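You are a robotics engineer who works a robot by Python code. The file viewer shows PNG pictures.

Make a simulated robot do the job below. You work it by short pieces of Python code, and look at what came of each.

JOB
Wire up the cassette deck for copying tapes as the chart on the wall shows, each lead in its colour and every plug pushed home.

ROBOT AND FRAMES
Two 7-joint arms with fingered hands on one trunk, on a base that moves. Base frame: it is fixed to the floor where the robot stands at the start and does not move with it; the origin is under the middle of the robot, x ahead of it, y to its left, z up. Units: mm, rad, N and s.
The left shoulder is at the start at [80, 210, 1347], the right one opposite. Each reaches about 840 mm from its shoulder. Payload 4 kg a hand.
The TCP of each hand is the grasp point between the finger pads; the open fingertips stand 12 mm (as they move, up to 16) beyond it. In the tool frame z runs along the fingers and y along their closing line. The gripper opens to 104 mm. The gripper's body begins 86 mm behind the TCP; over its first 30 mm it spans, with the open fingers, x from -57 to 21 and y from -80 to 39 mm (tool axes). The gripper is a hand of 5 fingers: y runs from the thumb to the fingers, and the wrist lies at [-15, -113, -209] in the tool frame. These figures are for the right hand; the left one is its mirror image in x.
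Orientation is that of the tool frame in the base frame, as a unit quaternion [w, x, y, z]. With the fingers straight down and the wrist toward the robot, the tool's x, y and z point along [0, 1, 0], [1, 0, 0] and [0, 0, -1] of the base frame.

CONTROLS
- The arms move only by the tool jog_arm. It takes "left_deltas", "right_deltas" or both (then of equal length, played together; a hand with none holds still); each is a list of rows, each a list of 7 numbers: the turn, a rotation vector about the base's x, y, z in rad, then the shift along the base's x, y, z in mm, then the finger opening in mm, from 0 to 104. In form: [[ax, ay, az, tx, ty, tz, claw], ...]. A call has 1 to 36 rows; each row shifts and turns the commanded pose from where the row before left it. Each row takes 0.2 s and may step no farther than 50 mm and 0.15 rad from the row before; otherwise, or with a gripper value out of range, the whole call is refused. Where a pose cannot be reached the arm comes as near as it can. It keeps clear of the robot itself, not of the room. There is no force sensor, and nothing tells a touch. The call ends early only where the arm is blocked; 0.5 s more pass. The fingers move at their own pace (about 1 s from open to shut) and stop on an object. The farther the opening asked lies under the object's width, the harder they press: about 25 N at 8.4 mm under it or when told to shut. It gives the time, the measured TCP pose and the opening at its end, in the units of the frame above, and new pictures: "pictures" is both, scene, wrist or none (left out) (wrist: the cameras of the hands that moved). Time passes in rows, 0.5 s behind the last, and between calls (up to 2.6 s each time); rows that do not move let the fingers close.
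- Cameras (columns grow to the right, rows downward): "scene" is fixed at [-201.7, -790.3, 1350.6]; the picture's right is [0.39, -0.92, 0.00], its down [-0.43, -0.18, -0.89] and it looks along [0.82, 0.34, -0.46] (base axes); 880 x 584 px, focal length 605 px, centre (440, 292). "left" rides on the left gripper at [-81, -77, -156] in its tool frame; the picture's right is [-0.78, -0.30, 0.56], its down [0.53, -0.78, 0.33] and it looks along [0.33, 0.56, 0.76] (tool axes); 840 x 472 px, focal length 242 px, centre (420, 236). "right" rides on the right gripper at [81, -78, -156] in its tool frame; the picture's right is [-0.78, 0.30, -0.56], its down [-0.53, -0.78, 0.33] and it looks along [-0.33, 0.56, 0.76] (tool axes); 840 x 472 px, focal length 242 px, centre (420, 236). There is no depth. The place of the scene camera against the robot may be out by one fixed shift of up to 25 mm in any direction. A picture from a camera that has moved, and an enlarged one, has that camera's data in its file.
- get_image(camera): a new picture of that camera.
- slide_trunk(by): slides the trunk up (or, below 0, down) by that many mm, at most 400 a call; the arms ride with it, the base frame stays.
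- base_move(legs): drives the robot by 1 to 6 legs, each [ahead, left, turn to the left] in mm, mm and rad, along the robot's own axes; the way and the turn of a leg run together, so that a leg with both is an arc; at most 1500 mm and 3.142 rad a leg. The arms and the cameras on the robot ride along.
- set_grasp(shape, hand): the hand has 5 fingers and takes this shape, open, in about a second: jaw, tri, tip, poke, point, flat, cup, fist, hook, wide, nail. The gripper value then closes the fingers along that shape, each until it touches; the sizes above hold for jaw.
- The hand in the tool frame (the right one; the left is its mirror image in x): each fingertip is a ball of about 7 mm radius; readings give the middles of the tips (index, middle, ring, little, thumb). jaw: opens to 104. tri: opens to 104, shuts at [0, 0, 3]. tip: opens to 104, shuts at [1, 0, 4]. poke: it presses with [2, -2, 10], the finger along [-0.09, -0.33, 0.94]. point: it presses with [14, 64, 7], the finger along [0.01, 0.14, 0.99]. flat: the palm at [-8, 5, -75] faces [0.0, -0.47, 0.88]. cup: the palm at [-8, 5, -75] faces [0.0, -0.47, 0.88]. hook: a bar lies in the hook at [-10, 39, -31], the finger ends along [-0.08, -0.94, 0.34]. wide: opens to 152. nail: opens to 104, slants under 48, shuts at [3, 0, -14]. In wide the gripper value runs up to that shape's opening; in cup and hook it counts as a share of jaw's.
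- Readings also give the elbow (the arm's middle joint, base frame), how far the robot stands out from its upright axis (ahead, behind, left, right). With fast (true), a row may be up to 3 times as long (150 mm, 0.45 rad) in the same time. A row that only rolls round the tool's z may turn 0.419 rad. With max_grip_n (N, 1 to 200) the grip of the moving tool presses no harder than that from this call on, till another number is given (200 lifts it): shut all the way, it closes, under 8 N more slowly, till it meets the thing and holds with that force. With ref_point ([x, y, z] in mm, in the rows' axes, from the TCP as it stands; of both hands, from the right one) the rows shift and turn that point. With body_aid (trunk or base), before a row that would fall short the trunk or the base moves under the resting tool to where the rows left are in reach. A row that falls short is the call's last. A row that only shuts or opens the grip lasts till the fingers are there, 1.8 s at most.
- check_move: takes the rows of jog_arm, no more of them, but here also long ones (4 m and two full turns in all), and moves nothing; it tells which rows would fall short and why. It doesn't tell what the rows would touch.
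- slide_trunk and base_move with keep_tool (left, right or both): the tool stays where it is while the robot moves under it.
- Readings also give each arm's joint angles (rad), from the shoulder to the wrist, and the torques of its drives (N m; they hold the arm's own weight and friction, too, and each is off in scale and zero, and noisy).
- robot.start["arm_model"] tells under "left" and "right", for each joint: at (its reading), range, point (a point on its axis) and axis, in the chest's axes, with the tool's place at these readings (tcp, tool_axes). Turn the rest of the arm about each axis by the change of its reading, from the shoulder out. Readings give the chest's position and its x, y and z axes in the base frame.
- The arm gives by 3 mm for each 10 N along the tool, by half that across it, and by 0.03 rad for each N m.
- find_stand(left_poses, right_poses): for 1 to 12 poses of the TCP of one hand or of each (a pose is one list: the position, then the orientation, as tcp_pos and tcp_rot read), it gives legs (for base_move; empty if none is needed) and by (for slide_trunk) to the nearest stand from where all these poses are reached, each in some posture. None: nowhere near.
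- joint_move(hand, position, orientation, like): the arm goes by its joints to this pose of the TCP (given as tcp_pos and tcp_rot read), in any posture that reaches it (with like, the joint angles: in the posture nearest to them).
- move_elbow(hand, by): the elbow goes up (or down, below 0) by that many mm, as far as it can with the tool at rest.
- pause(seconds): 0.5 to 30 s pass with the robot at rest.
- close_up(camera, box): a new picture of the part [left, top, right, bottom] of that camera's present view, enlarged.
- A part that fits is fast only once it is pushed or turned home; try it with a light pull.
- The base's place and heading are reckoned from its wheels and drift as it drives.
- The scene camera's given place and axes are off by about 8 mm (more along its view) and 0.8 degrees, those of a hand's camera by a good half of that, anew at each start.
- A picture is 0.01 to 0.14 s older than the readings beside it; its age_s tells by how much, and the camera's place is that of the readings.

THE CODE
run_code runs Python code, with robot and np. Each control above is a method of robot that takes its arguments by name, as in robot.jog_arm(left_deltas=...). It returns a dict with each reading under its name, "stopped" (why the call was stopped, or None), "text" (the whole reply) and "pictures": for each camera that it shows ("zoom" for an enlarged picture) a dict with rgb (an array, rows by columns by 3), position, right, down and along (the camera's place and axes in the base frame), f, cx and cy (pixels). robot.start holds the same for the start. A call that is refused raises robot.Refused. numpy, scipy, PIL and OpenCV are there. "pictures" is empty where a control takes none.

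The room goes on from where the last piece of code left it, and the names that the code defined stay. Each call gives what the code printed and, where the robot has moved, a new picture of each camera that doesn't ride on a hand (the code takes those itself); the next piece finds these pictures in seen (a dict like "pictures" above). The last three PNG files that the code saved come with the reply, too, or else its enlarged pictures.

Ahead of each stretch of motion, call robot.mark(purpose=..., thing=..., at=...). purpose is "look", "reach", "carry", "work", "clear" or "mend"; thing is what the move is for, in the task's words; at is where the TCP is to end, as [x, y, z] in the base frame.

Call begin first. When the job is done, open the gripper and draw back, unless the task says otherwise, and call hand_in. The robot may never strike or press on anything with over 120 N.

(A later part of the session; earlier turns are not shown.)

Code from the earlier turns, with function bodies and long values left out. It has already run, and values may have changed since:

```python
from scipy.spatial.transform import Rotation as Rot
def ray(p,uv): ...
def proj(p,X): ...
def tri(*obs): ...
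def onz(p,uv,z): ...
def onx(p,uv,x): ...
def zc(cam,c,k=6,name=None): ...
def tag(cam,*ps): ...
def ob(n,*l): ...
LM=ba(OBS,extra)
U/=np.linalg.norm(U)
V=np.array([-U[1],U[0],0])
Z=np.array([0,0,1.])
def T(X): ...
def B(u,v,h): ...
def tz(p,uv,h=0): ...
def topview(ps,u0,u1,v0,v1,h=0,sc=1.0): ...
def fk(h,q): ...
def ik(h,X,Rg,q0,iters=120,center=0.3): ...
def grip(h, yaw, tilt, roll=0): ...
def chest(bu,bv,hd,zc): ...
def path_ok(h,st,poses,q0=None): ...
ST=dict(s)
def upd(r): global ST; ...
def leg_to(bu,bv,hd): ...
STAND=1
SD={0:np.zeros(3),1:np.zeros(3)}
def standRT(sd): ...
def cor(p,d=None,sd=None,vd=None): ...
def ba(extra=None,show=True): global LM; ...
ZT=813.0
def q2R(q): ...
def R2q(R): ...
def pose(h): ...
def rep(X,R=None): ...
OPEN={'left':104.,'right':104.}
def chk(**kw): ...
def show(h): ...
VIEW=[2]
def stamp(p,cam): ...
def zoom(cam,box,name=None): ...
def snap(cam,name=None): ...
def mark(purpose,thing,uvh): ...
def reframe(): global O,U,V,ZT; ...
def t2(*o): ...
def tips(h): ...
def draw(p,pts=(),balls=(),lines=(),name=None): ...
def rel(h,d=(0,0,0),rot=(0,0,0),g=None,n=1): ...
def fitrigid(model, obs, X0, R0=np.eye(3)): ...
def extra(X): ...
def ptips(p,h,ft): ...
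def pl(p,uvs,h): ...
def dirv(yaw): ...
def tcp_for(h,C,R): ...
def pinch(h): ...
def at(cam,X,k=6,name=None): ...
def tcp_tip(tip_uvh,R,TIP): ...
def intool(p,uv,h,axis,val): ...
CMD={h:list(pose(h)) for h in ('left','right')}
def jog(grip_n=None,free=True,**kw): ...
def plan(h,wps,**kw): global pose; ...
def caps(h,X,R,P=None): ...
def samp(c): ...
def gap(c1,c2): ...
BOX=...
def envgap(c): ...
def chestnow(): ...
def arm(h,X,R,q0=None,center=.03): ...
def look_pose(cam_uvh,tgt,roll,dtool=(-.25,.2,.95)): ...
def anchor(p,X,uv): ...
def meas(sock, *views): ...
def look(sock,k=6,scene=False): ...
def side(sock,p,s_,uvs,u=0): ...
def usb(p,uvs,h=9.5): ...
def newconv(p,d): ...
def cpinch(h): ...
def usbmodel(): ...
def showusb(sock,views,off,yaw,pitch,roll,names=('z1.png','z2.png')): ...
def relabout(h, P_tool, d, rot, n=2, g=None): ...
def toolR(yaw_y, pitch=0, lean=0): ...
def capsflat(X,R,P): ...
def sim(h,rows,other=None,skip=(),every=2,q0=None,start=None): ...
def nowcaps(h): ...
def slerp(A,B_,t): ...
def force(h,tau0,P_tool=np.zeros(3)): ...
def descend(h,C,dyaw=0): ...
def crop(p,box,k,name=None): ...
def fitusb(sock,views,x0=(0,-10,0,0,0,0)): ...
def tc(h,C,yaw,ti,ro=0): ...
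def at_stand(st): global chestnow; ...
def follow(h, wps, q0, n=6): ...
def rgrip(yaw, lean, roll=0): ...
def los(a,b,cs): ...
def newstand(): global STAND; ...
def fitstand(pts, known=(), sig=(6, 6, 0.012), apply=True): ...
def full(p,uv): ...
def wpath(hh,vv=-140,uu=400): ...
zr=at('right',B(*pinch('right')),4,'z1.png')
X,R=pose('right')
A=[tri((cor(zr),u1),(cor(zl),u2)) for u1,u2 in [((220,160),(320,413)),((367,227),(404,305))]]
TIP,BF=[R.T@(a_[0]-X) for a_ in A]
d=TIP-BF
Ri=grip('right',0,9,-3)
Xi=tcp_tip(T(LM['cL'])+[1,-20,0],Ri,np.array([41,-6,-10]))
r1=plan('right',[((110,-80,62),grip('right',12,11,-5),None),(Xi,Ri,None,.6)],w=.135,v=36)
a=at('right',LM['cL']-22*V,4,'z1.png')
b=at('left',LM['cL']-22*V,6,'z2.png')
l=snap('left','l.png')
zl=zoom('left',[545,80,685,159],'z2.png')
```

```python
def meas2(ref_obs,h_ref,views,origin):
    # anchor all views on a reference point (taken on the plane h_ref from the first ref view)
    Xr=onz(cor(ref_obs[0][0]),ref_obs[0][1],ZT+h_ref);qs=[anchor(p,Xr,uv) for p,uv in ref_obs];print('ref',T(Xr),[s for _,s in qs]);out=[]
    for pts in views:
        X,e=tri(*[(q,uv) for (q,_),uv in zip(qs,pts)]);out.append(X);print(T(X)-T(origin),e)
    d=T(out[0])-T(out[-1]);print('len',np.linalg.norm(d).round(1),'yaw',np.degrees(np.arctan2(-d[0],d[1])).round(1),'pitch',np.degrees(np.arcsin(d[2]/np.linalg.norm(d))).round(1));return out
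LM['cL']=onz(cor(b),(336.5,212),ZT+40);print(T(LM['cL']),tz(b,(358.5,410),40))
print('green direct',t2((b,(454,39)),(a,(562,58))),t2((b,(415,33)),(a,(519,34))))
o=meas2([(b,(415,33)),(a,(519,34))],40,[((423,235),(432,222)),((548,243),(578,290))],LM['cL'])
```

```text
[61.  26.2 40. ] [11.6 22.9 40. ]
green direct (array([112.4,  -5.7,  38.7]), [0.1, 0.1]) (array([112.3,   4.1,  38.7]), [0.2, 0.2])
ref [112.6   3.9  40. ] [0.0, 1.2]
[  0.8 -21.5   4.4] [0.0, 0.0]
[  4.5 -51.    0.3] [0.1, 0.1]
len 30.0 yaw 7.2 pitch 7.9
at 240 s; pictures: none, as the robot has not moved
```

```python
X,R=pose('right');TIP=R.T@(o[0]-X-np.array([0,0,1.3]));print(TIP)
n_=dirv(3.7);off=T(o[0])-T(LM['cL']);dd=-4*n_-off;print(dd)
r1=relabout('right',TIP,dd,(-4,6,-3.5),n=3)
chk(right=r1+rel('right',n_*34,n=3))
mark('work','white lead',T(CMD['right'][0])+dd+n_*34)
jog(right=r1);VIEW[0]+=1
a=at('right',LM['cL']-15*V,4,'z1.png');b=at('left',LM['cL']-15*V+10*U,6,'z2.png');zl=zoom('left',[545,80,685,159],'z3.png')
```

```text
[ 39.9  -6.2 -14.2]
[-0.5 17.5 -4.4]
every row is in reach
right fingertips at the last pose, as now bent (base frame): [[564.0, -466.0, 839.0], [556.0, -449.0, 880.0], [541.0, -440.0, 886.0], [531.0, -433.0, 891.0], [574.0, -445.0, 843.0]]
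right tcp [ 65.  -13.9  22.5] w 9.5 q [-0.93, 0.98, 0.49, 0.56, -0.9, -1.83, 2.3] elbow [ 132.5 -279.9  242.4]
  err [1.9 1.9 1. ] [-0.1  0.1  0. ] tau [-0.54, 14.91, -1.32, 4.15, -0.68, -0.43, 0.02] t 240.8
at 241 s; pictures: scene, z1.png, z2.png, z3.png
```

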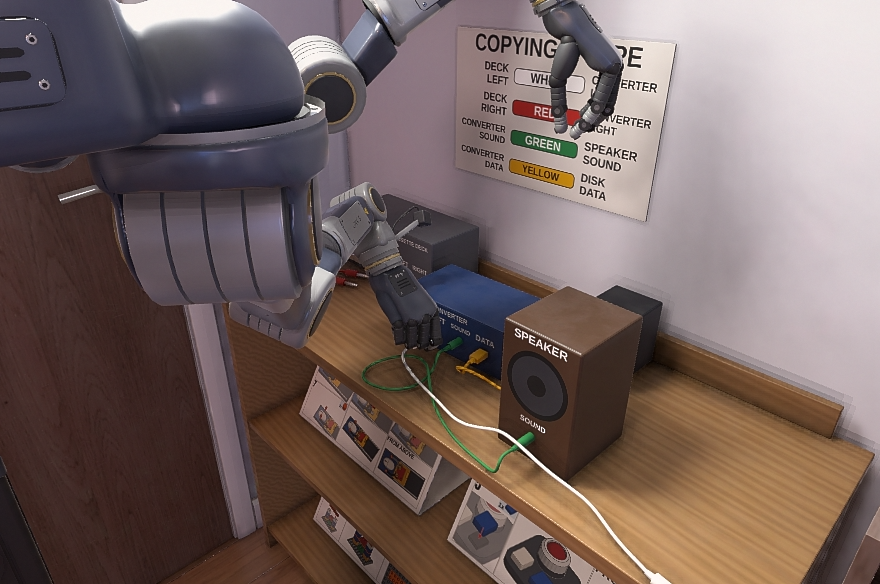

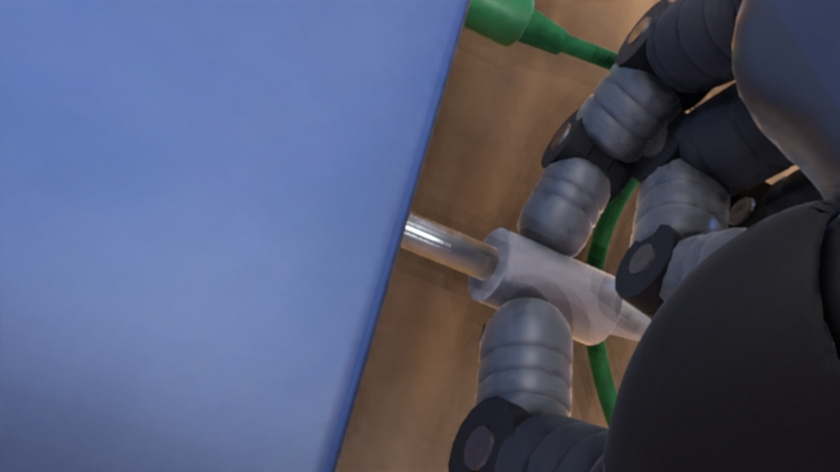

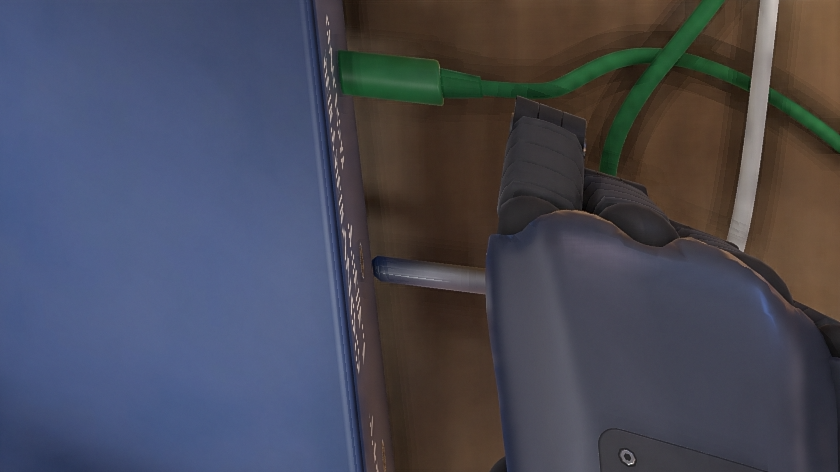

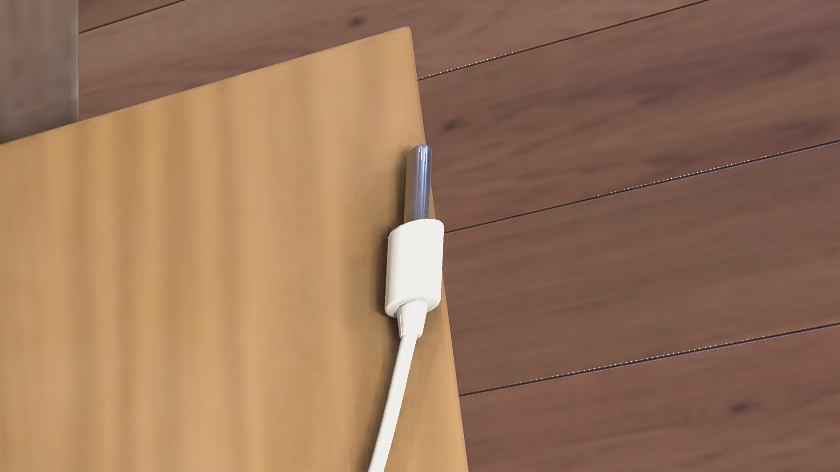

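```python
def online(qa,uv,qb,p1,p2):
    o_,d=ray(qa,uv);ob_,d1=ray(qb,p1);_,d2=ray(qb,p2);n=np.cross(d1,d2);return o_+d*((ob_-o_)@n)/(d@n)
Xr=onz(cor(b),(481,86),ZT+39.5);qa,s_=anchor(a,Xr,(566,42));print(s_);qb=cor(b)
LM['cL']=onz(qb,(362,261),ZT+40)
p1=online(qa,(490,263),qb,(373,267),(484,281));p2=online(qa,(410,230),qb,(373,267),(484,281))
d=(p2-p1)/np.linalg.norm(p2-p1);tip=p1+30*d
print(T(p1)-T(LM['cL']),T(tip)-T(LM['cL']),'yaw',np.degrees(np.arctan2(-d@U,d@V)),'pitch',np.degrees(np.arcsin(d[2])))
X,R=pose('right');print('kin',T(X+R@TIP+[0,0,1.3])-T(LM['cL']))
print([tz(zl,uv,7.5) for uv in [(421,146),(417,228),(412,303)]],[tz(zl,uv,0) for uv in [(418,80),(445,235),(460,395)]])
```

```text
1.3
[  1.5 -30.8  -2. ] [-1.1 -1.  -0.1] yaw 4.962112695942848 pitch 3.6723012625181934
kin [ 1.1 -1.3  1.5]
[array([ 590.2, -118.5,    7.5]), array([ 561.5, -115.1,    7.5]), array([ 535.7, -111.7,    7.5])] [array([ 619.6, -121.4,    0. ]), array([ 561.3, -123.5,    0. ]), array([ 504.8, -122.4,    0. ])]
at 241 s; pictures: none, as the robot has not moved
```

```python
tau0=np.array(ST['right_joint torques'])
jog(right=rel('right',[1.0,3,0])+rel('right',[-.3,5,1.0]),free=False);VIEW[0]+=1
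print(force('right',tau0))
a=at('right',LM['cL']-25*V,4,'z1.png');b=at('left',LM['cL']-15*V+10*U,6,'z2.png');zl=zoom('left',[545,80,685,159],'z3.png')
```

```text
right tcp [65.5 -8.  22.7] w 9.6 q [-0.91, 1.01, 0.49, 0.52, -0.91, -1.82, 2.31] elbow [ 134.9 -271.9  246.6]
  err [ 1.2 -0.7 -0.1] [ 0.2 -0.1  0.3] tau [-0.26, 14.81, -1.37, 4.13, -0.68, -0.44, -0.02] t 241.8
[ 0.3  0.1 -0.2]
at 242 s; pictures: scene, z1.png, z2.png, z3.png
```

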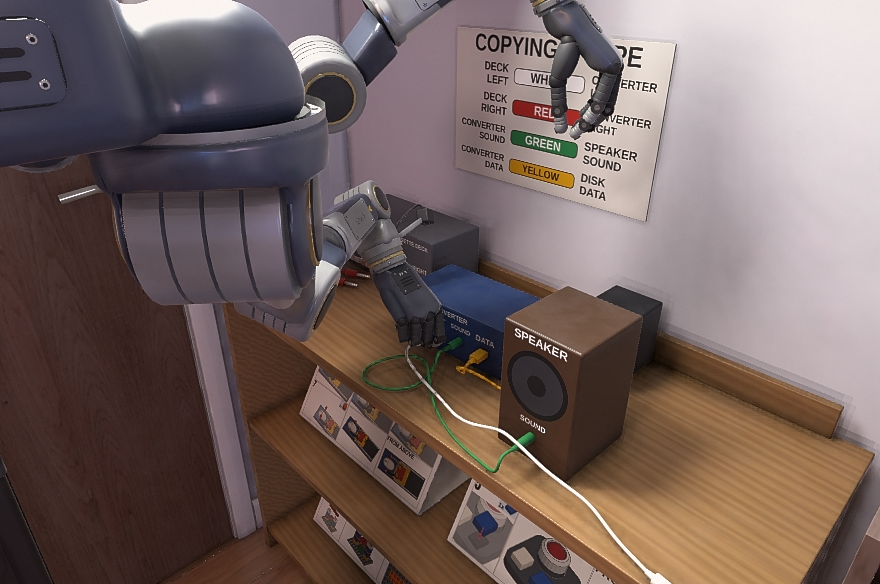

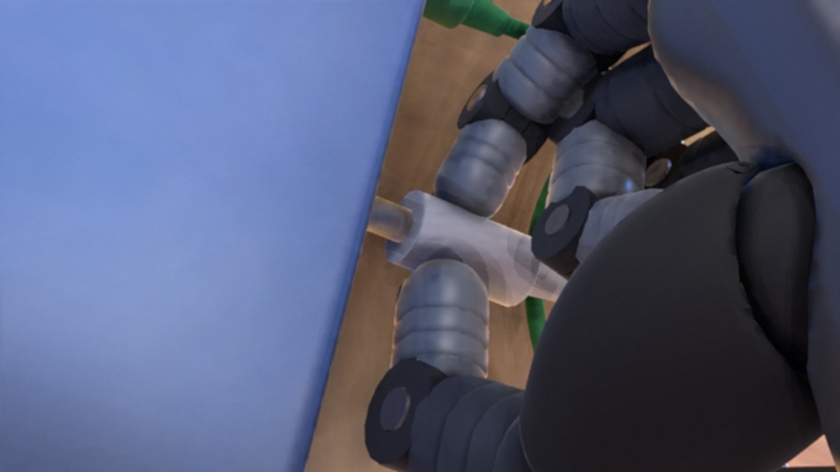

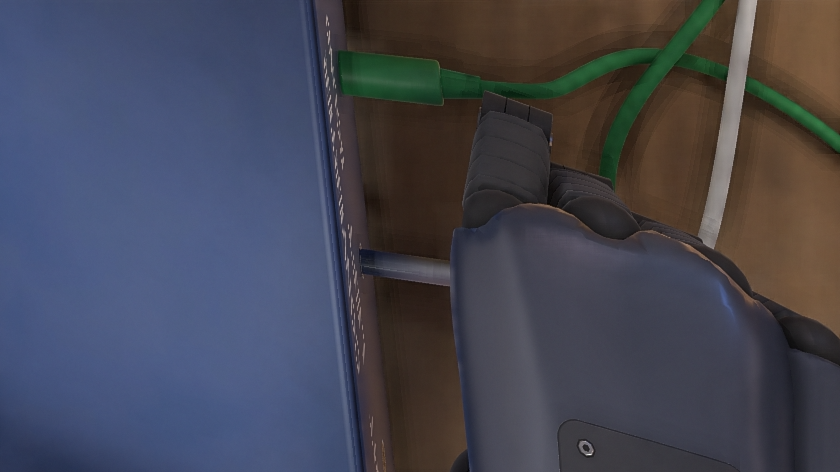

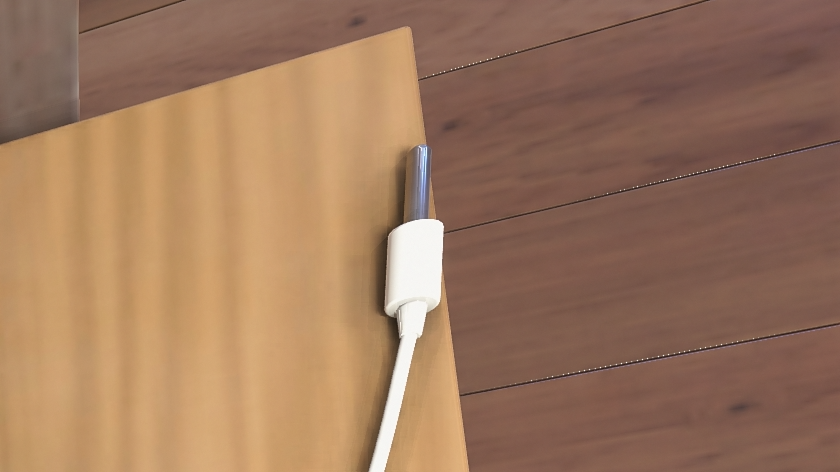

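```python
jog(right=rel('right',n_*3+[0,0,1],g=0),grip_n=25,free=False)
jog(right=rel('right',n_*11,n=3),free=False);VIEW[0]+=1
print(force('right',tau0),ST['right_fingertips'])
a=at('right',LM['cL']-20*V,4,'z1.png');b=at('left',LM['cL']-15*V+10*U,6,'z2.png');zl=zoom('left',[545,80,685,159],'z3.png')
```

```text
right tcp [64.5 -4.3 22.9] w 6.5 q [-0.9, 1.02, 0.49, 0.5, -0.91, -1.81, 2.31] elbow [ 129.5 -267.2  252.2]
  err [ 0.4  0.  -0.9] [ 0.  -0.1  0.3] tau [0.05, 14.65, -1.37, 4.15, -0.86, -0.6, 0.02] t 242.6
right tcp [63.3  7.  22.3] w 5.7 q [-0.86, 1.07, 0.48, 0.39, -0.91, -1.78, 2.34] elbow [ 131.3 -256.5  262.7]
  err [-0.1  0.4 -1.5] [-0.1 -0.2  0.3] tau [0.65, 16.06, -1.62, 4.86, -1.33, 0.01, 0.15] t 243.8
[0.6 3.1 0.8] [[3.0, 9.4, -12.9], [-8.3, -2.7, -59.1], [-25.7, -4.8, -66.5], [-36.8, -6.8, -70.5], [1.1, -12.9, -16.4]]
at 244 s; pictures: scene, z1.png, z2.png, z3.png
```

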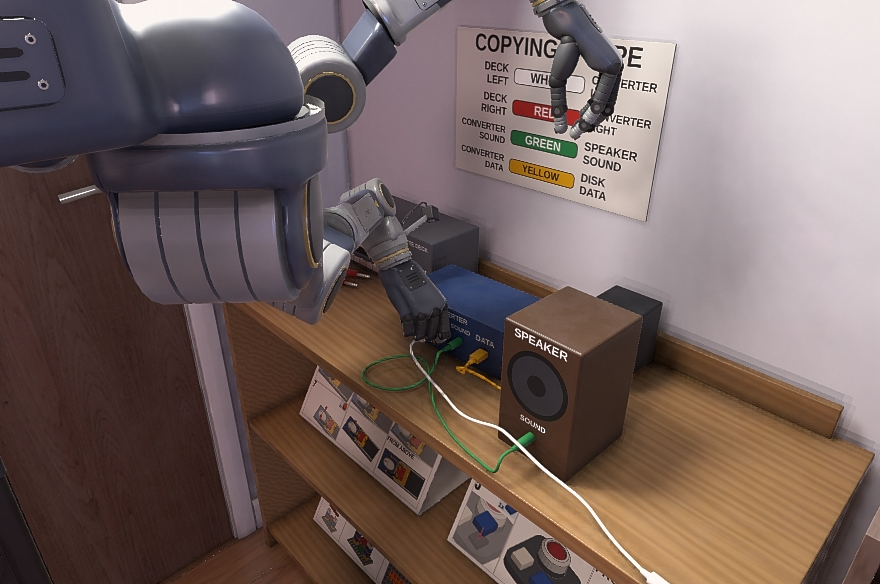

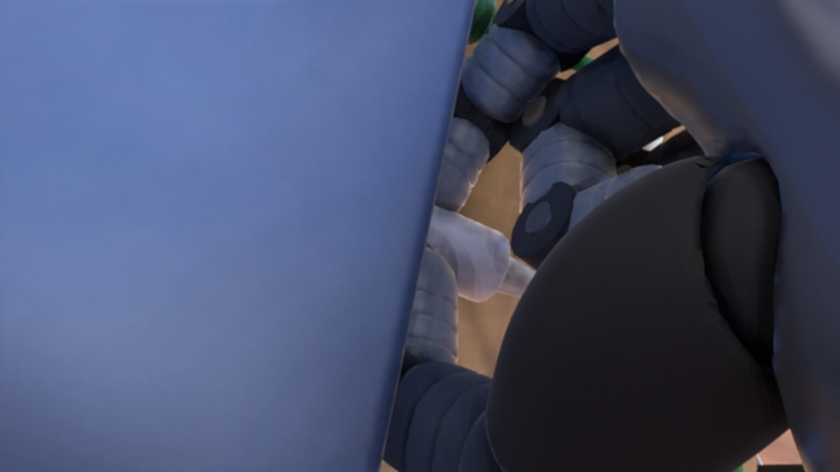

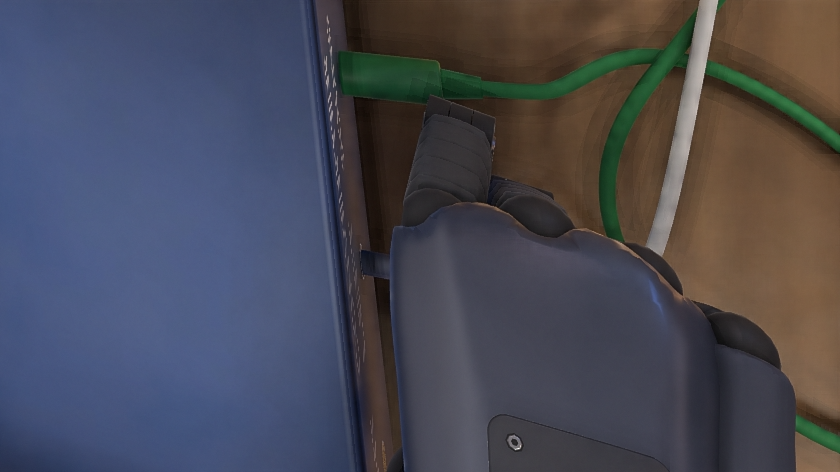

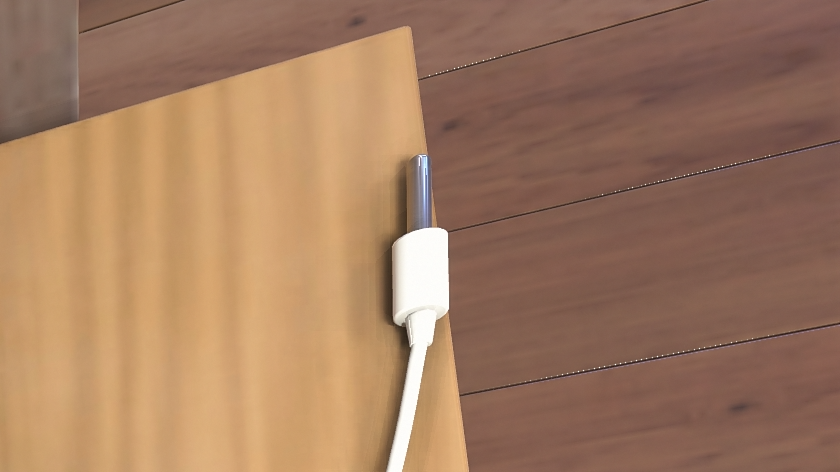

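```python
w2=[tz(zl,uv,7.5) for uv in [(419,156),(421,237),(421,312),(421,342)]];print(np.array(w2))
d=w2[0]-w2[3];yw=np.degrees(np.arctan2(-d[0],d[1]))%360;print(yw)
C2=w2[1]-dirv(yw)*14;C2[2]=0
OPEN['right']=23.
def w2path(yaw,tilt=12,hh=26):
    Rw=grip('right',yaw,tilt);Xw=tcp_for('right',C2+[0,0,hh],Rw)
    return plan('right',[((63,0,55),None,None,.6),((110,-70,85),grip('right',15,11,-4),None),((230,-130,92),grip('right',55,12,-3),None),((380,-145,95),grip('right',115,9),None),((500,-125,80),grip('right',185,9),None),(Xw+[-3,0,30],grip('right',yaw-12,tilt),None),(Xw,Rw,None,.7)],w=.145)
for yaw in (yw,yw-12):
    r1=w2path(yaw);print(len(r1));chk(right=r1[:36]) if len(r1)<=36 else None
    a_=np.array(r1);r2=[]
    for i in range(0,len(r1),2):
        s=a_[i:i+2];w=Rot.identity()
        for r in s: w=Rot.from_rotvec(r[:3])*w
        r2.append([*w.as_rotvec(),*s[:,3:6].sum(0),23.])
    chk(right=r2+rel('right',[0,0,-26]))
OPEN['right']=0.
```

```text
[[ 586.8 -117.7    7.5]
 [ 557.9 -115.8    7.5]
 [ 531.8 -113.6    7.5]
 [ 521.5 -112.8    7.5]]
265.72271843501335
36
right hand would fall short: row 27, 28, 29, 30, 31, 32, 33, 34, 35, 36 (row 27: joint 1, 2 at its end (1 is at the shoulder); short by 9.0 mm and 0.14 rad; another posture of the arm reaches the last pose; with body_aid the robot looks for a place from which the rows are in reach)
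right fingertips at the last pose, as now bent (base frame): [[243.0, -845.0, 830.0], [262.0, -832.0, 873.0], [274.0, -816.0, 876.0], [280.0, -806.0, 879.0], [263.0, -853.0, 833.0]]
right hand would fall short: row 14, 15, 16, 17, 18, 19 (row 14: joint 1, 2 at its end (1 is at the shoulder); short by 15.0 mm and 0.279 rad; another posture of the arm reaches the last pose; with body_aid the robot looks for a place from which the rows are in reach)
right fingertips at the last pose, as now bent (base frame): [[242.0, -845.0, 804.0], [262.0, -831.0, 847.0], [274.0, -816.0, 850.0], [280.0, -806.0, 852.0], [263.0, -853.0, 807.0]]
35
right hand would fall short: row 27, 28, 29, 30, 31, 32, 33, 34, 35 (row 27: joint 1, 2 at its end (1 is at the shoulder); short by 7.0 mm and 0.087 rad; another posture of the arm reaches the last pose; with body_aid the robot looks for a place from which the rows are in reach)
right fingertips at the last pose, as now bent (base frame): [[243.0, -843.0, 830.0], [265.0, -834.0, 873.0], [279.0, -821.0, 876.0], [288.0, -812.0, 879.0], [261.0, -855.0, 833.0]]
right hand would fall short: row 14, 15, 16, 17, 18, 19 (row 14: joint 1, 2 at its end (1 is at the shoulder); short by 15.0 mm and 0.227 rad; another posture of the arm reaches the last pose; with body_aid the robot looks for a place from which the rows are in reach)
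right fingertips at the last pose, as now bent (base frame): [[243.0, -843.0, 804.0], [265.0, -834.0, 847.0], [279.0, -821.0, 850.0], [288.0, -813.0, 853.0], [261.0, -855.0, 807.0]]
at 244 s; pictures: scene
```

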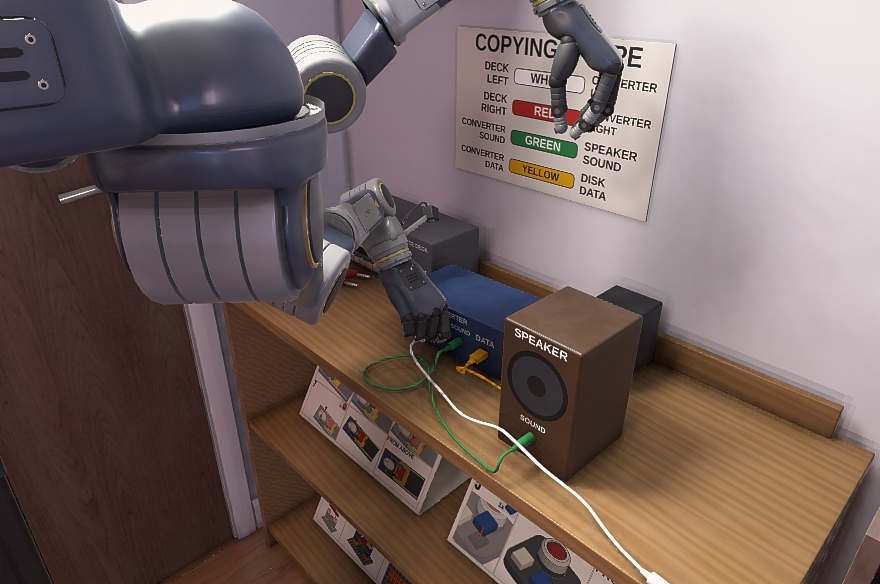

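```python
def pack(r1,k=2):
    a_=np.array(r1);r2=[]
    for i in range(0,len(r1),k):
        s=a_[i:i+k];w=Rot.identity()
        for r in s: w=Rot.from_rotvec(r[:3])*w
        r2.append([*w.as_rotvec(),*s[:,3:6].sum(0),float(s[-1,6])])
    return r2
def chk1(**kw): print(robot.check_move(**{h+'_deltas':x for h,x in kw.items()})['text'].split('\n')[0][:260])
for q0 in ([1.0,1.1,-1.4,1.1,1.7,-1.8,-2.7],[.6,.8,-.5,1.1,.7,-1.9,-2.9],[1,1.3,-2.,1.1,2.3,-1.8,-2.3]):
    Rw=grip('right',yw,12);q,e,m,P=arm('right',B(*tcp_for('right',C2,Rw)),Rw,q0=q0,center=.1);print(q.round(2),round(e,3),round(m,2),T(P[3]))
OPEN['right']=23.
def w2path(yaw,tilt=12,hh=26,var=0):
    Rw=grip('right',yaw,tilt);Xw=tcp_for('right',C2+[0,0,hh],Rw)
    mid=[[((230,-108,85),grip('right',15,5,-6),None),((400,-115,90),grip('right',30,3,-8),None),((520,-90,90),grip('right',90,8,-3),None),((545,-85,80),grip('right',175,10),None)],
         [((230,-112,85),grip('right',25,5,-6),None),((400,-128,90),grip('right',50,3,-5),None),((510,-80,90),grip('right',110,8),None),((540,-85,80),grip('right',185,10),None)]][var]
    return plan('right',[((63,0,55),None,None,.6),((110,-60,80),grip('right',8,7,-4),None)]+mid+[(Xw+[-3,0,30],grip('right',yaw-12,tilt),None),(Xw,Rw,None,.7)],w=.145)
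for var in (0,1):
  for yaw in (yw,yw-12):
    r1=w2path(yaw,var=var);print(var,yaw,len(r1));chk1(right=pack(r1)+rel('right',[0,0,-26]))
OPEN['right']=0.
```

```text
[ 0.9  1.2 -1.9  1.   1.5 -1.8 -2.8] 0.0 0.23 [ 576.4 -251.7  328.4]
[ 0.9  1.2 -1.9  1.   1.5 -1.8 -2.8] 0.0 0.23 [ 576.4 -251.7  328.3]
[ 0.9  1.2 -2.   1.   1.5 -1.7 -2.8] 0.0 0.23 [ 576.2 -245.8  338.6]
0 265.72271843501335 41
every row is in reach
0 253.72271843501335 40
every row is in reach
1 265.72271843501335 39
every row is in reach
1 253.72271843501335 38
right hand would fall short: row 14, 15, 16, 17, 18, 19, 20 (row 14: joint 1, 2 at its end (1 is at the shoulder); short by 5.0 mm and 0.262 rad; another posture of the arm reaches the last pose; with body_aid the robot looks for a place from which the rows ar
at 244 s; pictures: scene
```

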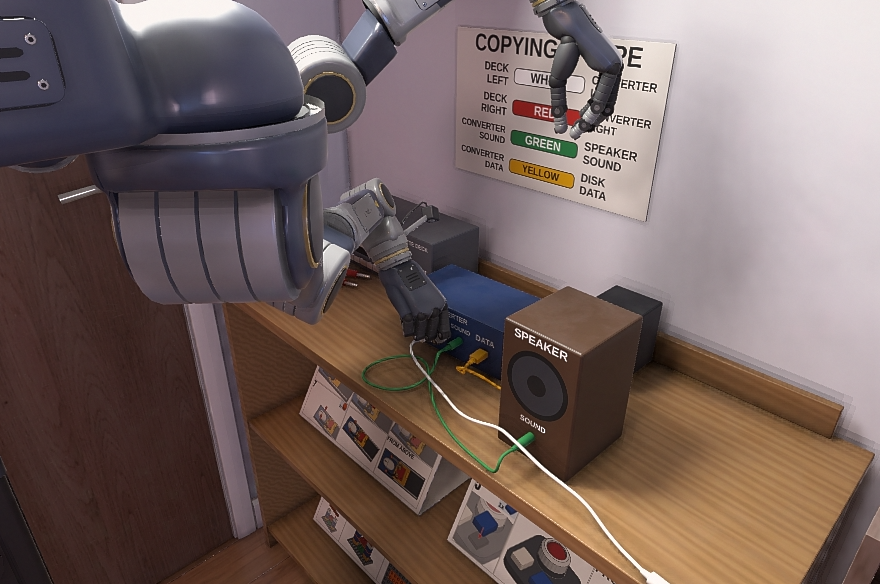

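```python
BOX['spk']=(274,387,-66,63,0,189);BOX['conv']=(-25,195,28,162,0,88);BOX['cab']=(668,1000,-60,300,-900,200)
mark('clear','white lead',(63,0,55))
jog(right=rel('right',g=22),free=False)
CMD['right']=list(pose('right'))
r1=w2path(yw-4,var=0,hh=30);print(len(r1))
sim('right',r1[4:],[nowcaps('left')],start=None if False else (CMD['right'][0]+standRT(SD[STAND])[0]@np.array(r1)[:4,3:6].sum(0),CMD['right'][1]))
chk1(right=r1[:36])
zl=zoom('left',[545,80,685,159],'z3.png');b=at('left',LM['cL']-15*V+10*U,6,'z2.png')
```

```text
right tcp [63.7  7.8 23.5] w 22.5 q [-0.86, 1.07, 0.48, 0.4, -0.91, -1.78, 2.34] elbow [ 133.6 -256.1  265.6]
  err [ 0.3  1.2 -0.3] [ 0.  -0.   0.1] tau [-0.38, 15.47, -1.13, 3.82, -0.7, -0.52, 0.01] t 245.3
41
gaps {'table': -9, 'spk': 28, 'cab': 26} other 31 margin -1 q [1.1, 1.2, -1.75, 1.19, 1.42, -1.78, -2.56] elbow [ 600.5 -301.6  317.1]
every row is in reach
at 245 s; pictures: scene, z3.png, z2.png
```

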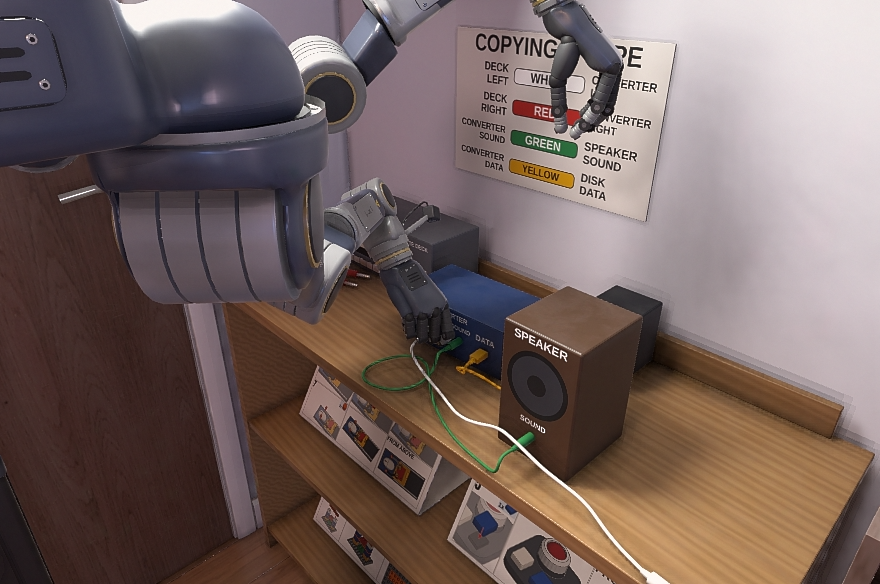

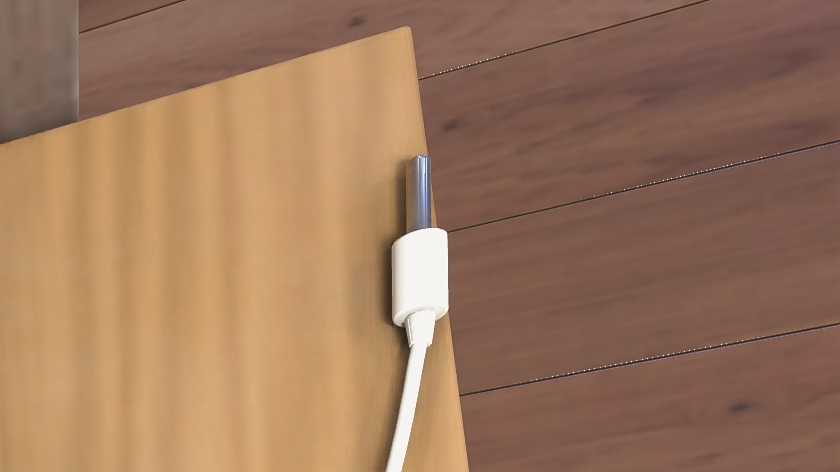

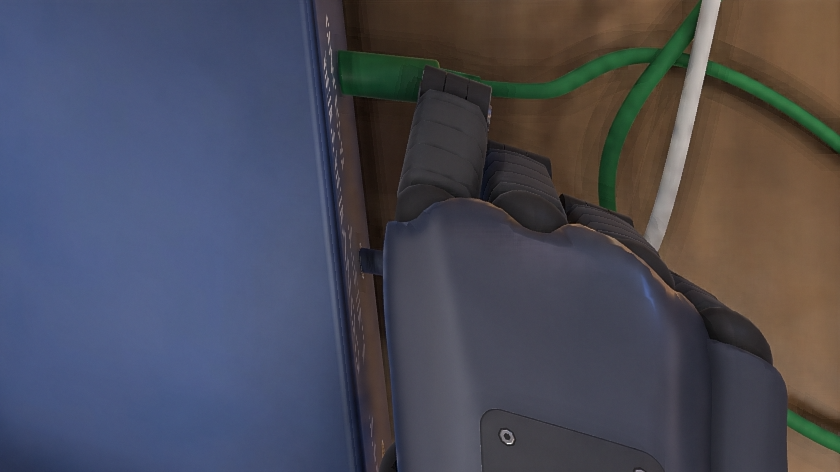

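```python
mark('reach','white lead',tcp_for('right',C2,grip('right',yw,12)))
for r in r1[4:]: r[6]=25.
jog(right=r1[:17])
t=robot.check_move(right_deltas=r1[17:])['text'];print(t[:200])
if t.startswith('every'): jog(right=r1[17:])
VIEW[0]+=1
zr=at('right',B(*C2),3.5,'z1.png');zl=zoom('left',[545,80,685,159],'z3.png');print(pinch('right'))
```

```text
right tcp [508.9 -95.   87.7] w 24.4 q [-1.15, -0.83, 1.42, 1.98, 0.82, -1.02, 0.2] elbow [ 533.7 -519.3  223. ]
  err [-3.4 -3.2 -2.3] [ 0.1 -0.1 -0.1] tau [-0.07, -5.75, 3.72, 3.51, -0.14, 0.72, 0.07] t 249.8
right hand would fall short: row 12, 13, 14, 15, 16, 17, 18, 19, 20, 21, 22, 23, 24 (row 12: joint 1, 2 at its end (1 is at the shoulder); short by 1.0 mm and 0.07 rad; another posture of the arm reac
[510.9 -96.5 101.5]
at 250 s; pictures: scene, z1.png, z3.png
```

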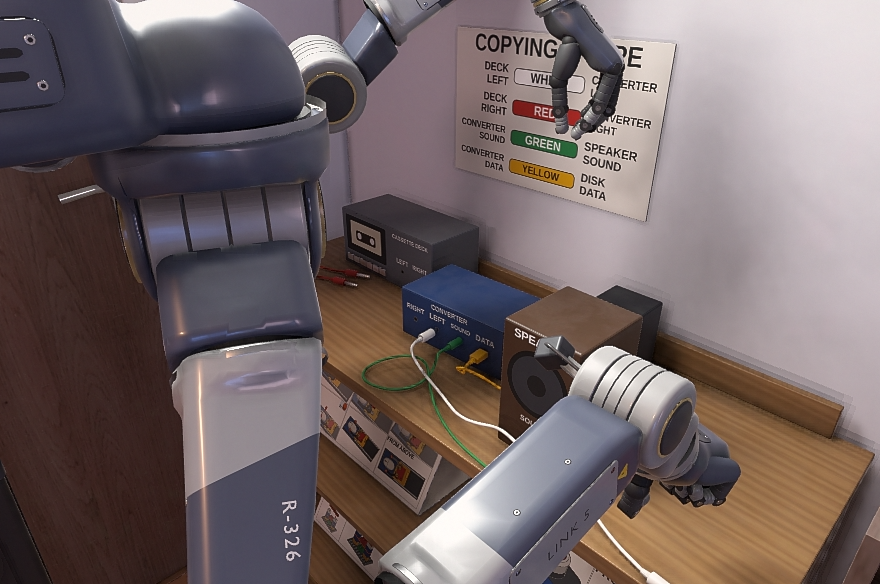

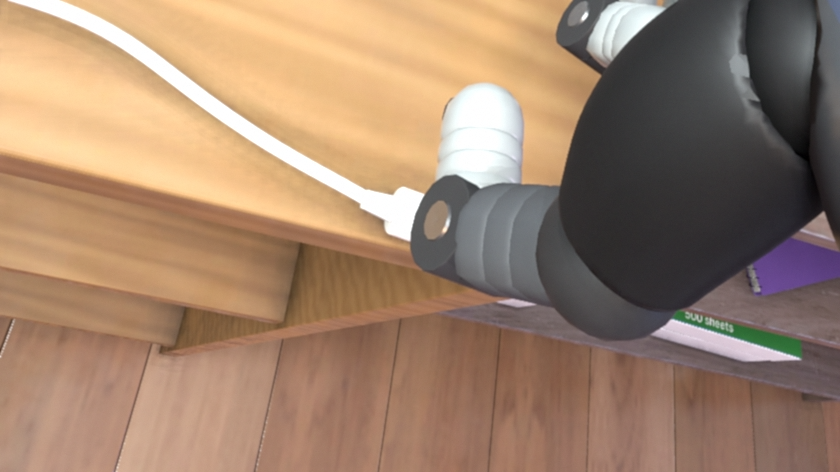

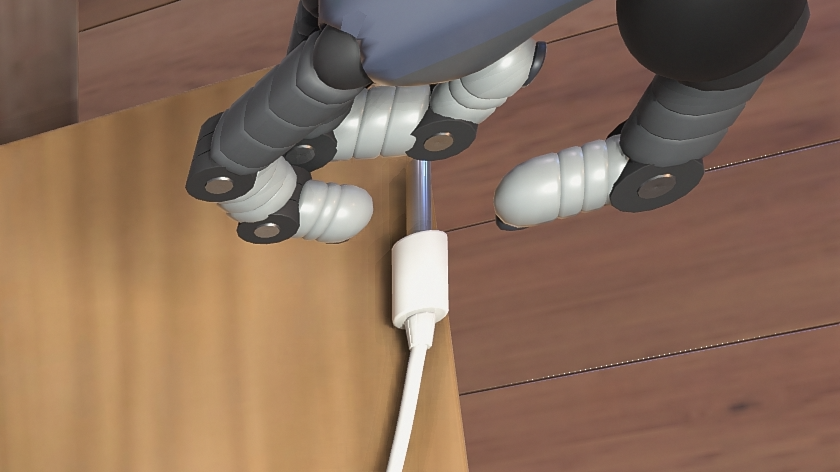

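```python
def jsweep(h,q1,n=10,other=None):
    c,Rc=chestnow();q0=np.array(ST[h+'_joint angles'])
    for t in np.linspace(0,1,n+1):
        q=q0+(q1-q0)*t;x,R,P,A=fk(h,q);X=Rc@x+c;cs=caps(h,X,Rc@R,P@Rc.T+c)
        print(round(t,1),T(X).round(),'elb',T(Rc@P[3]+c).round(),{k:round(v) for k,v in envgap(cs).items() if v<70},round(gap(cs,other)) if other else '')
for hh in (110,170):
    Rw=grip('right',yw-4,10);Xt=np.array([548,-118,hh])
    qt,e,m,P=arm('right',B(*Xt),Rw,q0=[1.1,1.2,-1.75,1.19,1.42,-1.78,-2.56],center=.05);print(qt.round(2).tolist(),e,m)
    jsweep('right',qt,other=nowcaps('left'))
```

```text
[1.0, 1.51, -1.9, 1.25, 1.74, -1.89, -2.68] 3.4765122477832524e-06 0.11448948057048347
0.0 [509. -98.  90.] elb [ 543. -522.  225.] {'table': 67} 265
0.1 [ 386. -152.    4.] elb [ 478. -533.  182.] {'table': -17, 'spk': 34} 265
0.2 [ 245. -167.   -2.] elb [ 415. -514.  149.] {'table': -13, 'spk': 31} 265
0.3 [ 132. -154.   46.] elb [ 366. -469.  129.] {'table': 16, 'spk': 41} 240
0.4 [  62. -132.  110.] elb [ 339. -405.  124.] {'spk': 6} 178
0.5 [  36. -111.  157.] elb [ 342. -334.  135.] {'spk': 22} 119
0.6 [ 50. -89. 170.] elb [ 374. -270.  163.] {'spk': 35} 87
0.7 [108. -64. 150.] elb [ 429. -225.  208.] {'spk': 33} 53
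0.8 [217. -44. 116.] elb [ 496. -209.  267.] {'conv': 57, 'spk': 1} 43
0.9 [373. -54.  95.] elb [ 560. -224.  337.] {'spk': -42} 94
1.0 [ 548. -118.  110.] elb [ 606. -267.  413.] {} 213
[1.02, 1.65, -1.87, 1.3, 1.85, -1.96, -2.67] 3.3727121554765027e-06 0.043625128793623125
0.0 [509. -98.  90.] elb [ 543. -522.  225.] {'table': 67} 265
0.1 [ 379. -149.    8.] elb [ 475. -531.  179.] {'table': -17, 'spk': 29} 265
0.2 [ 235. -159.   12.] elb [ 410. -509.  146.] {'table': -14, 'spk': 24} 265
0.3 [ 124. -142.   72.] elb [ 359. -459.  127.] {'table': 42, 'spk': 32} 225
0.4 [  60. -120.  146.] elb [ 334. -389.  125.] {'spk': 9} 148
0.5 [  39. -102.  199.] elb [ 341. -314.  141.] {'spk': 37} 85
0.6 [ 57. -83. 214.] elb [ 378. -249.  176.] {'spk': 53} 63
0.7 [117. -60. 196.] elb [ 438. -207.  229.] {'spk': 64} 35
0.8 [227. -41. 165.] elb [ 508. -197.  297.] {'spk': 11} 32
0.9 [381. -52. 149.] elb [ 569. -222.  374.] {'spk': -36} 83
1.0 [ 548. -118.  170.] elb [ 607. -272.  454.] {} 200
at 250 s; pictures: none, as the robot has not moved
```

```python
cu,cv,_=T(chestnow()[0]);print(cu,cv,ST['chest position'],ST['stands out'])
Rw=grip('right',yw,12);Xw=tcp_for('right',C2,Rw)
for bu,hd in ((135,15),(135,22),(135,30),(190,22),(190,30)):
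    at_stand((bu,-497,hd,1227))
    q=np.array(ST['right_joint angles']);out=[]
    for X_,R_ in [(T(CMD['right'][0]),CMD['right'][1]),((530,-90,85),grip('right',120,10)),((545,-85,80),grip('right',160,10)),((545,-95,70),grip('right',200,10)),((545,-110,55),grip('right',235,10)),(Xw+[0,0,30],Rw),(Xw,Rw)]:
        q,e,m,P=arm('right',B(*X_),R_,q0=q,center=.15);out.append(round(float(m if e<.01 else -1),2))
    print(bu,hd,out,q.round(2).tolist(),T(P[3]).round())
at_stand(None)
```

```text
137.47038852246752 -495.77840890292987 [64.2, -321.3, 1228.5] [659.0, 270.0, 294.0, 480.0]
135 15 [0.54, 0.27, 0.09, 0.02, -1.0, 0.02, 0.06] [-1.75, -1.09, 1.34, 1.19, 1.17, -1.88, -2.81] [ 567. -273.  288.]
135 22 [0.52, 0.26, 0.08, 0.02, -1.0, 0.02, 0.05] [-1.54, -1.1, 1.3, 1.24, 1.16, -1.86, -2.84] [ 559. -273.  292.]
135 30 [0.49, 0.24, 0.07, -1.0, -1.0, 0.02, 0.03] [-1.31, -1.12, 1.26, 1.26, 1.14, -1.84, -2.89] [ 545. -273.  298.]
190 22 [0.43, 0.35, 0.15, 0.05, -1.0, 0.02, 0.07] [-1.59, -1.08, 1.28, 1.34, 1.22, -1.88, -2.67] [ 608. -260.  287.]
190 30 [0.46, 0.32, 0.13, 0.04, -1.0, 0.02, 0.06] [-1.35, -1.09, 1.24, 1.38, 1.18, -1.87, -2.71] [ 594. -264.  290.]
at 250 s; pictures: none, as the robot has not moved
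```

```python
def rg(yaw,lean,roll=0): return grip('right',yaw-180,-lean,roll)   # pin toward the little finger
Rw=rg(yw,42);Xw=tcp_for('right',C2+[0,0,1],Rw);print(Xw)
f=follow('right',[(T(CMD['right'][0]),CMD['right'][1]),(Xw+[0,0,35],Rw),(Xw,Rw),(Xw+[-15,25,25],Rw),((440,-110,90),rg(295,42)),((300,-135,100),rg(330,42)),((150,-110,90),rg(355,42))],ST['right_joint angles'],n=3)
for q,m,c,P in f[2::3]: print(round(m,2),q.round(2).tolist(),'elb',T(P[3]).round(),'wr',T(c[1][0]).round(),'cam',T(c[4][0]).round(),{k:round(v) for k,v in envgap(c).items() if v<60},round(gap(c,nowcaps('left'))))
for bu in (60,0,-60):
    at_stand((bu,-497,0,1227));Ri=rg(0,42)
    f2=follow('right',[((bu+15,-110,90),rg(355,42)),(tcp_for('right',(-146,60,37),Ri),Ri),(tcp_for('right',(-146,108,37),Ri),Ri)],f[-1][0],n=3)
    for q,m,c,P in f2[2::3]: print(bu,round(m,2),q.round(2).tolist(),'elb',T(P[3]).round(),'wr',T(c[1][0]).round(),'cam',T(c[4][0]).round(),{k:round(v) for k,v in envgap(c).items() if v<60})
at_stand(None)
```

```text
[ 553.  -115.1   -9.7]
0.52 [-1.15, -0.63, 0.96, 1.91, -0.39, -1.15, 0.33] elb [ 509. -504.  189.] wr [ 416. -218.  191.] cam [ 383. -181.   87.] {'table': 12} 265
0.55 [-1.13, -0.6, 0.9, 1.8, -0.46, -1.07, 0.4] elb [ 503. -505.  184.] wr [ 416. -218.  156.] cam [ 383. -181.   52.] {'table': -23} 265
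0.64 [-1.23, -0.5, 1.04, 1.83, -0.44, -1.15, 0.28] elb [ 485. -482.  167.] wr [ 401. -193.  181.] cam [ 368. -156.   77.] {'table': 2, 'spk': 54} 265
0.33 [-1.12, -0.74, 0.8, 2.24, -0.24, -1.06, 0.02] elb [ 532. -518.  212.] wr [ 371. -267.  255.] cam [ 324. -250.  152.] {'spk': 11} 265
0.22 [-1.19, -0.79, 0.6, 2.35, -0.1, -0.83, -0.33] elb [ 551. -508.  225.] wr [ 334. -303.  265.] cam [ 285. -317.  162.] {'spk': 26} 254
0.43 [-1.32, -0.3, 0.69, 2.13, 0.22, -0.96, -1.01] elb [ 442. -452.  142.] wr [ 251. -248.  255.] cam [ 213. -281.  152.] {} 180
60 0.83 [-1.04, 0.75, 0.76, 0.9, 0.01, -0.67, -1.62] elb [  94. -332.  194.] wr [-33. -60. 192.] cam [-68. -96.  88.] {'table': 13, 'deck': 20, 'conv': 44}
60 0.6 [-0.87, 0.89, 0.73, 0.63, 0.03, -0.59, -1.72] elb [  89. -285.  223.] wr [-33. -12. 192.] cam [-68. -48.  88.] {'table': 13, 'deck': -28, 'conv': 30}
0 0.83 [-1.04, 0.64, 0.83, 1.1, 0.14, -0.79, -1.75] elb [  55. -347.  175.] wr [-33. -60. 192.] cam [-68. -96.  88.] {'table': 13, 'deck': 20, 'conv': 44}
0 0.83 [-0.88, 0.78, 0.8, 0.87, 0.14, -0.75, -1.85] elb [  45. -302.  200.] wr [-33. -12. 192.] cam [-68. -48.  88.] {'table': 13, 'deck': -28, 'conv': 30}
-60 0.84 [-1.03, 0.56, 0.92, 1.24, 0.24, -0.91, -1.88] elb [  12. -356.  163.] wr [-33. -60. 192.] cam [-68. -96.  88.] {'table': 13, 'deck': 20, 'conv': 45}
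-60 0.99 [-0.86, 0.7, 0.88, 1.03, 0.22, -0.88, -1.98] elb [  -1. -311.  186.] wr [-33. -12. 192.] cam [-68. -48.  88.] {'table': 13, 'deck': -28, 'conv': 30}
at 250 s; pictures: none, as the robot has not moved
```

```python
w2=[tz(zl,uv,7.5) for uv in [(420,240),(420,314),(420,345)]];print(np.array(w2))
C2=w2[0]-dirv(yw)*15.5;C2[2]=0
Rw=rg(yw,42);Xw=tcp_for('right',C2+[0,0,28],Rw)
r1=plan('right',[(Xw+[0,0,22],Rw,25),(Xw,Rw,25,.5)],w=.14)
for r in r1: r[6]=25.
chk1(right=r1)
mark('reach','white lead',Xw-[0,0,28])
jog(right=r1);VIEW[0]+=1
zr=at('right',B(*C2)+15*Z,4,'z1.png');zl=zoom('left',[545,80,685,159],'z3.png');print(pinch('right'),ST['right_fingertips'])
```

```text
[[ 558.2 -117.4    7.5]
 [ 532.5 -115.2    7.5]
 [ 521.9 -114.4    7.5]]
every row is in reach
right tcp [ 551.8 -118.2   18.3] w 24.4 q [-1.22, -0.72, 0.92, 1.92, -0.38, -1.18, 0.45] elbow [ 524.1 -496.4  204.6]
  err [ 0.  -1.6  1. ] [-0.1  0.3 -0.1] tau [-0.82, -4.52, 3.29, 3.9, -0.94, 0.21, 0.02] t 252.2
[ 542.8 -117.8   29. ] [[1.8, 20.1, -12.6], [-8.0, -4.0, -47.3], [-24.8, -7.3, -56.3], [-36.8, -8.4, -62.8], [2.3, -19.8, -15.3]]
at 252 s; pictures: scene, z1.png, z3.png
```

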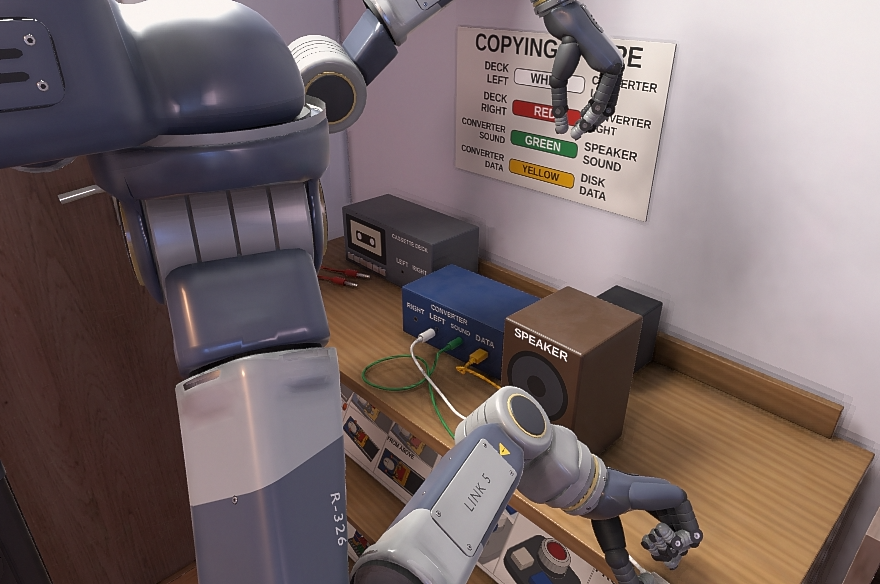

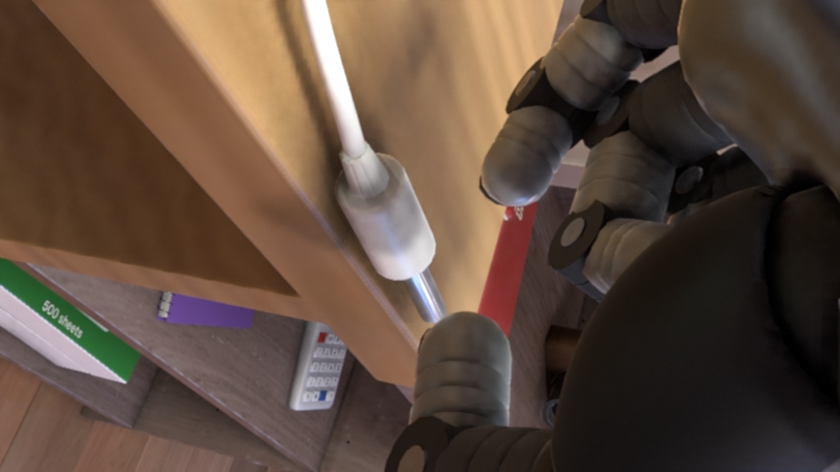

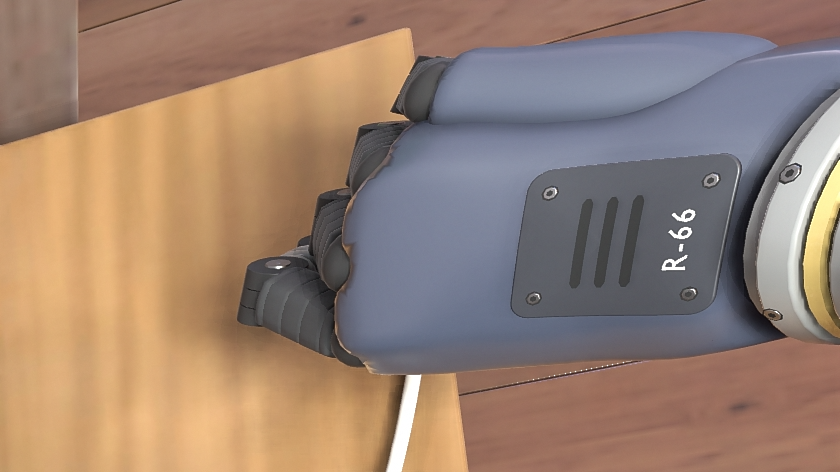

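```python
zs4=zoom('scene',[580,486,727,584],'z2.png')
for hh in (3.5,5.5,7.5): print(hh,[tz(zr,uv,hh) for uv in [(352,150),(368,184),(408,252),(428,305)]])
draw(zr,pts=[B(*p) for p in w2]+[B(*C2)+7*Z,B(*pinch('right'))-23*Z],balls=tips('right')[[0,4]],name='z1.png');
draw(zs4,pts=[B(*p) for p in w2],balls=tips('right')[[0,4]],name='z2.png');
```

```text
3.5 [array([ 525.9, -108.6,    3.5]), array([ 537. , -109.6,    3.5]), array([ 567. , -109.9,    3.5]), array([ 588.7, -113.3,    3.5])]
5.5 [array([ 522.2, -110.6,    5.5]), array([ 533.1, -111.6,    5.5]), array([ 562.3, -111.9,    5.5]), array([ 583.4, -115.2,    5.5])]
7.5 [array([ 518.5, -112.6,    7.5]), array([ 529.1, -113.6,    7.5]), array([ 557.5, -113.8,    7.5]), array([ 578.1, -117.1,    7.5])]
at 252 s; pictures: z1.png, z2.png
```

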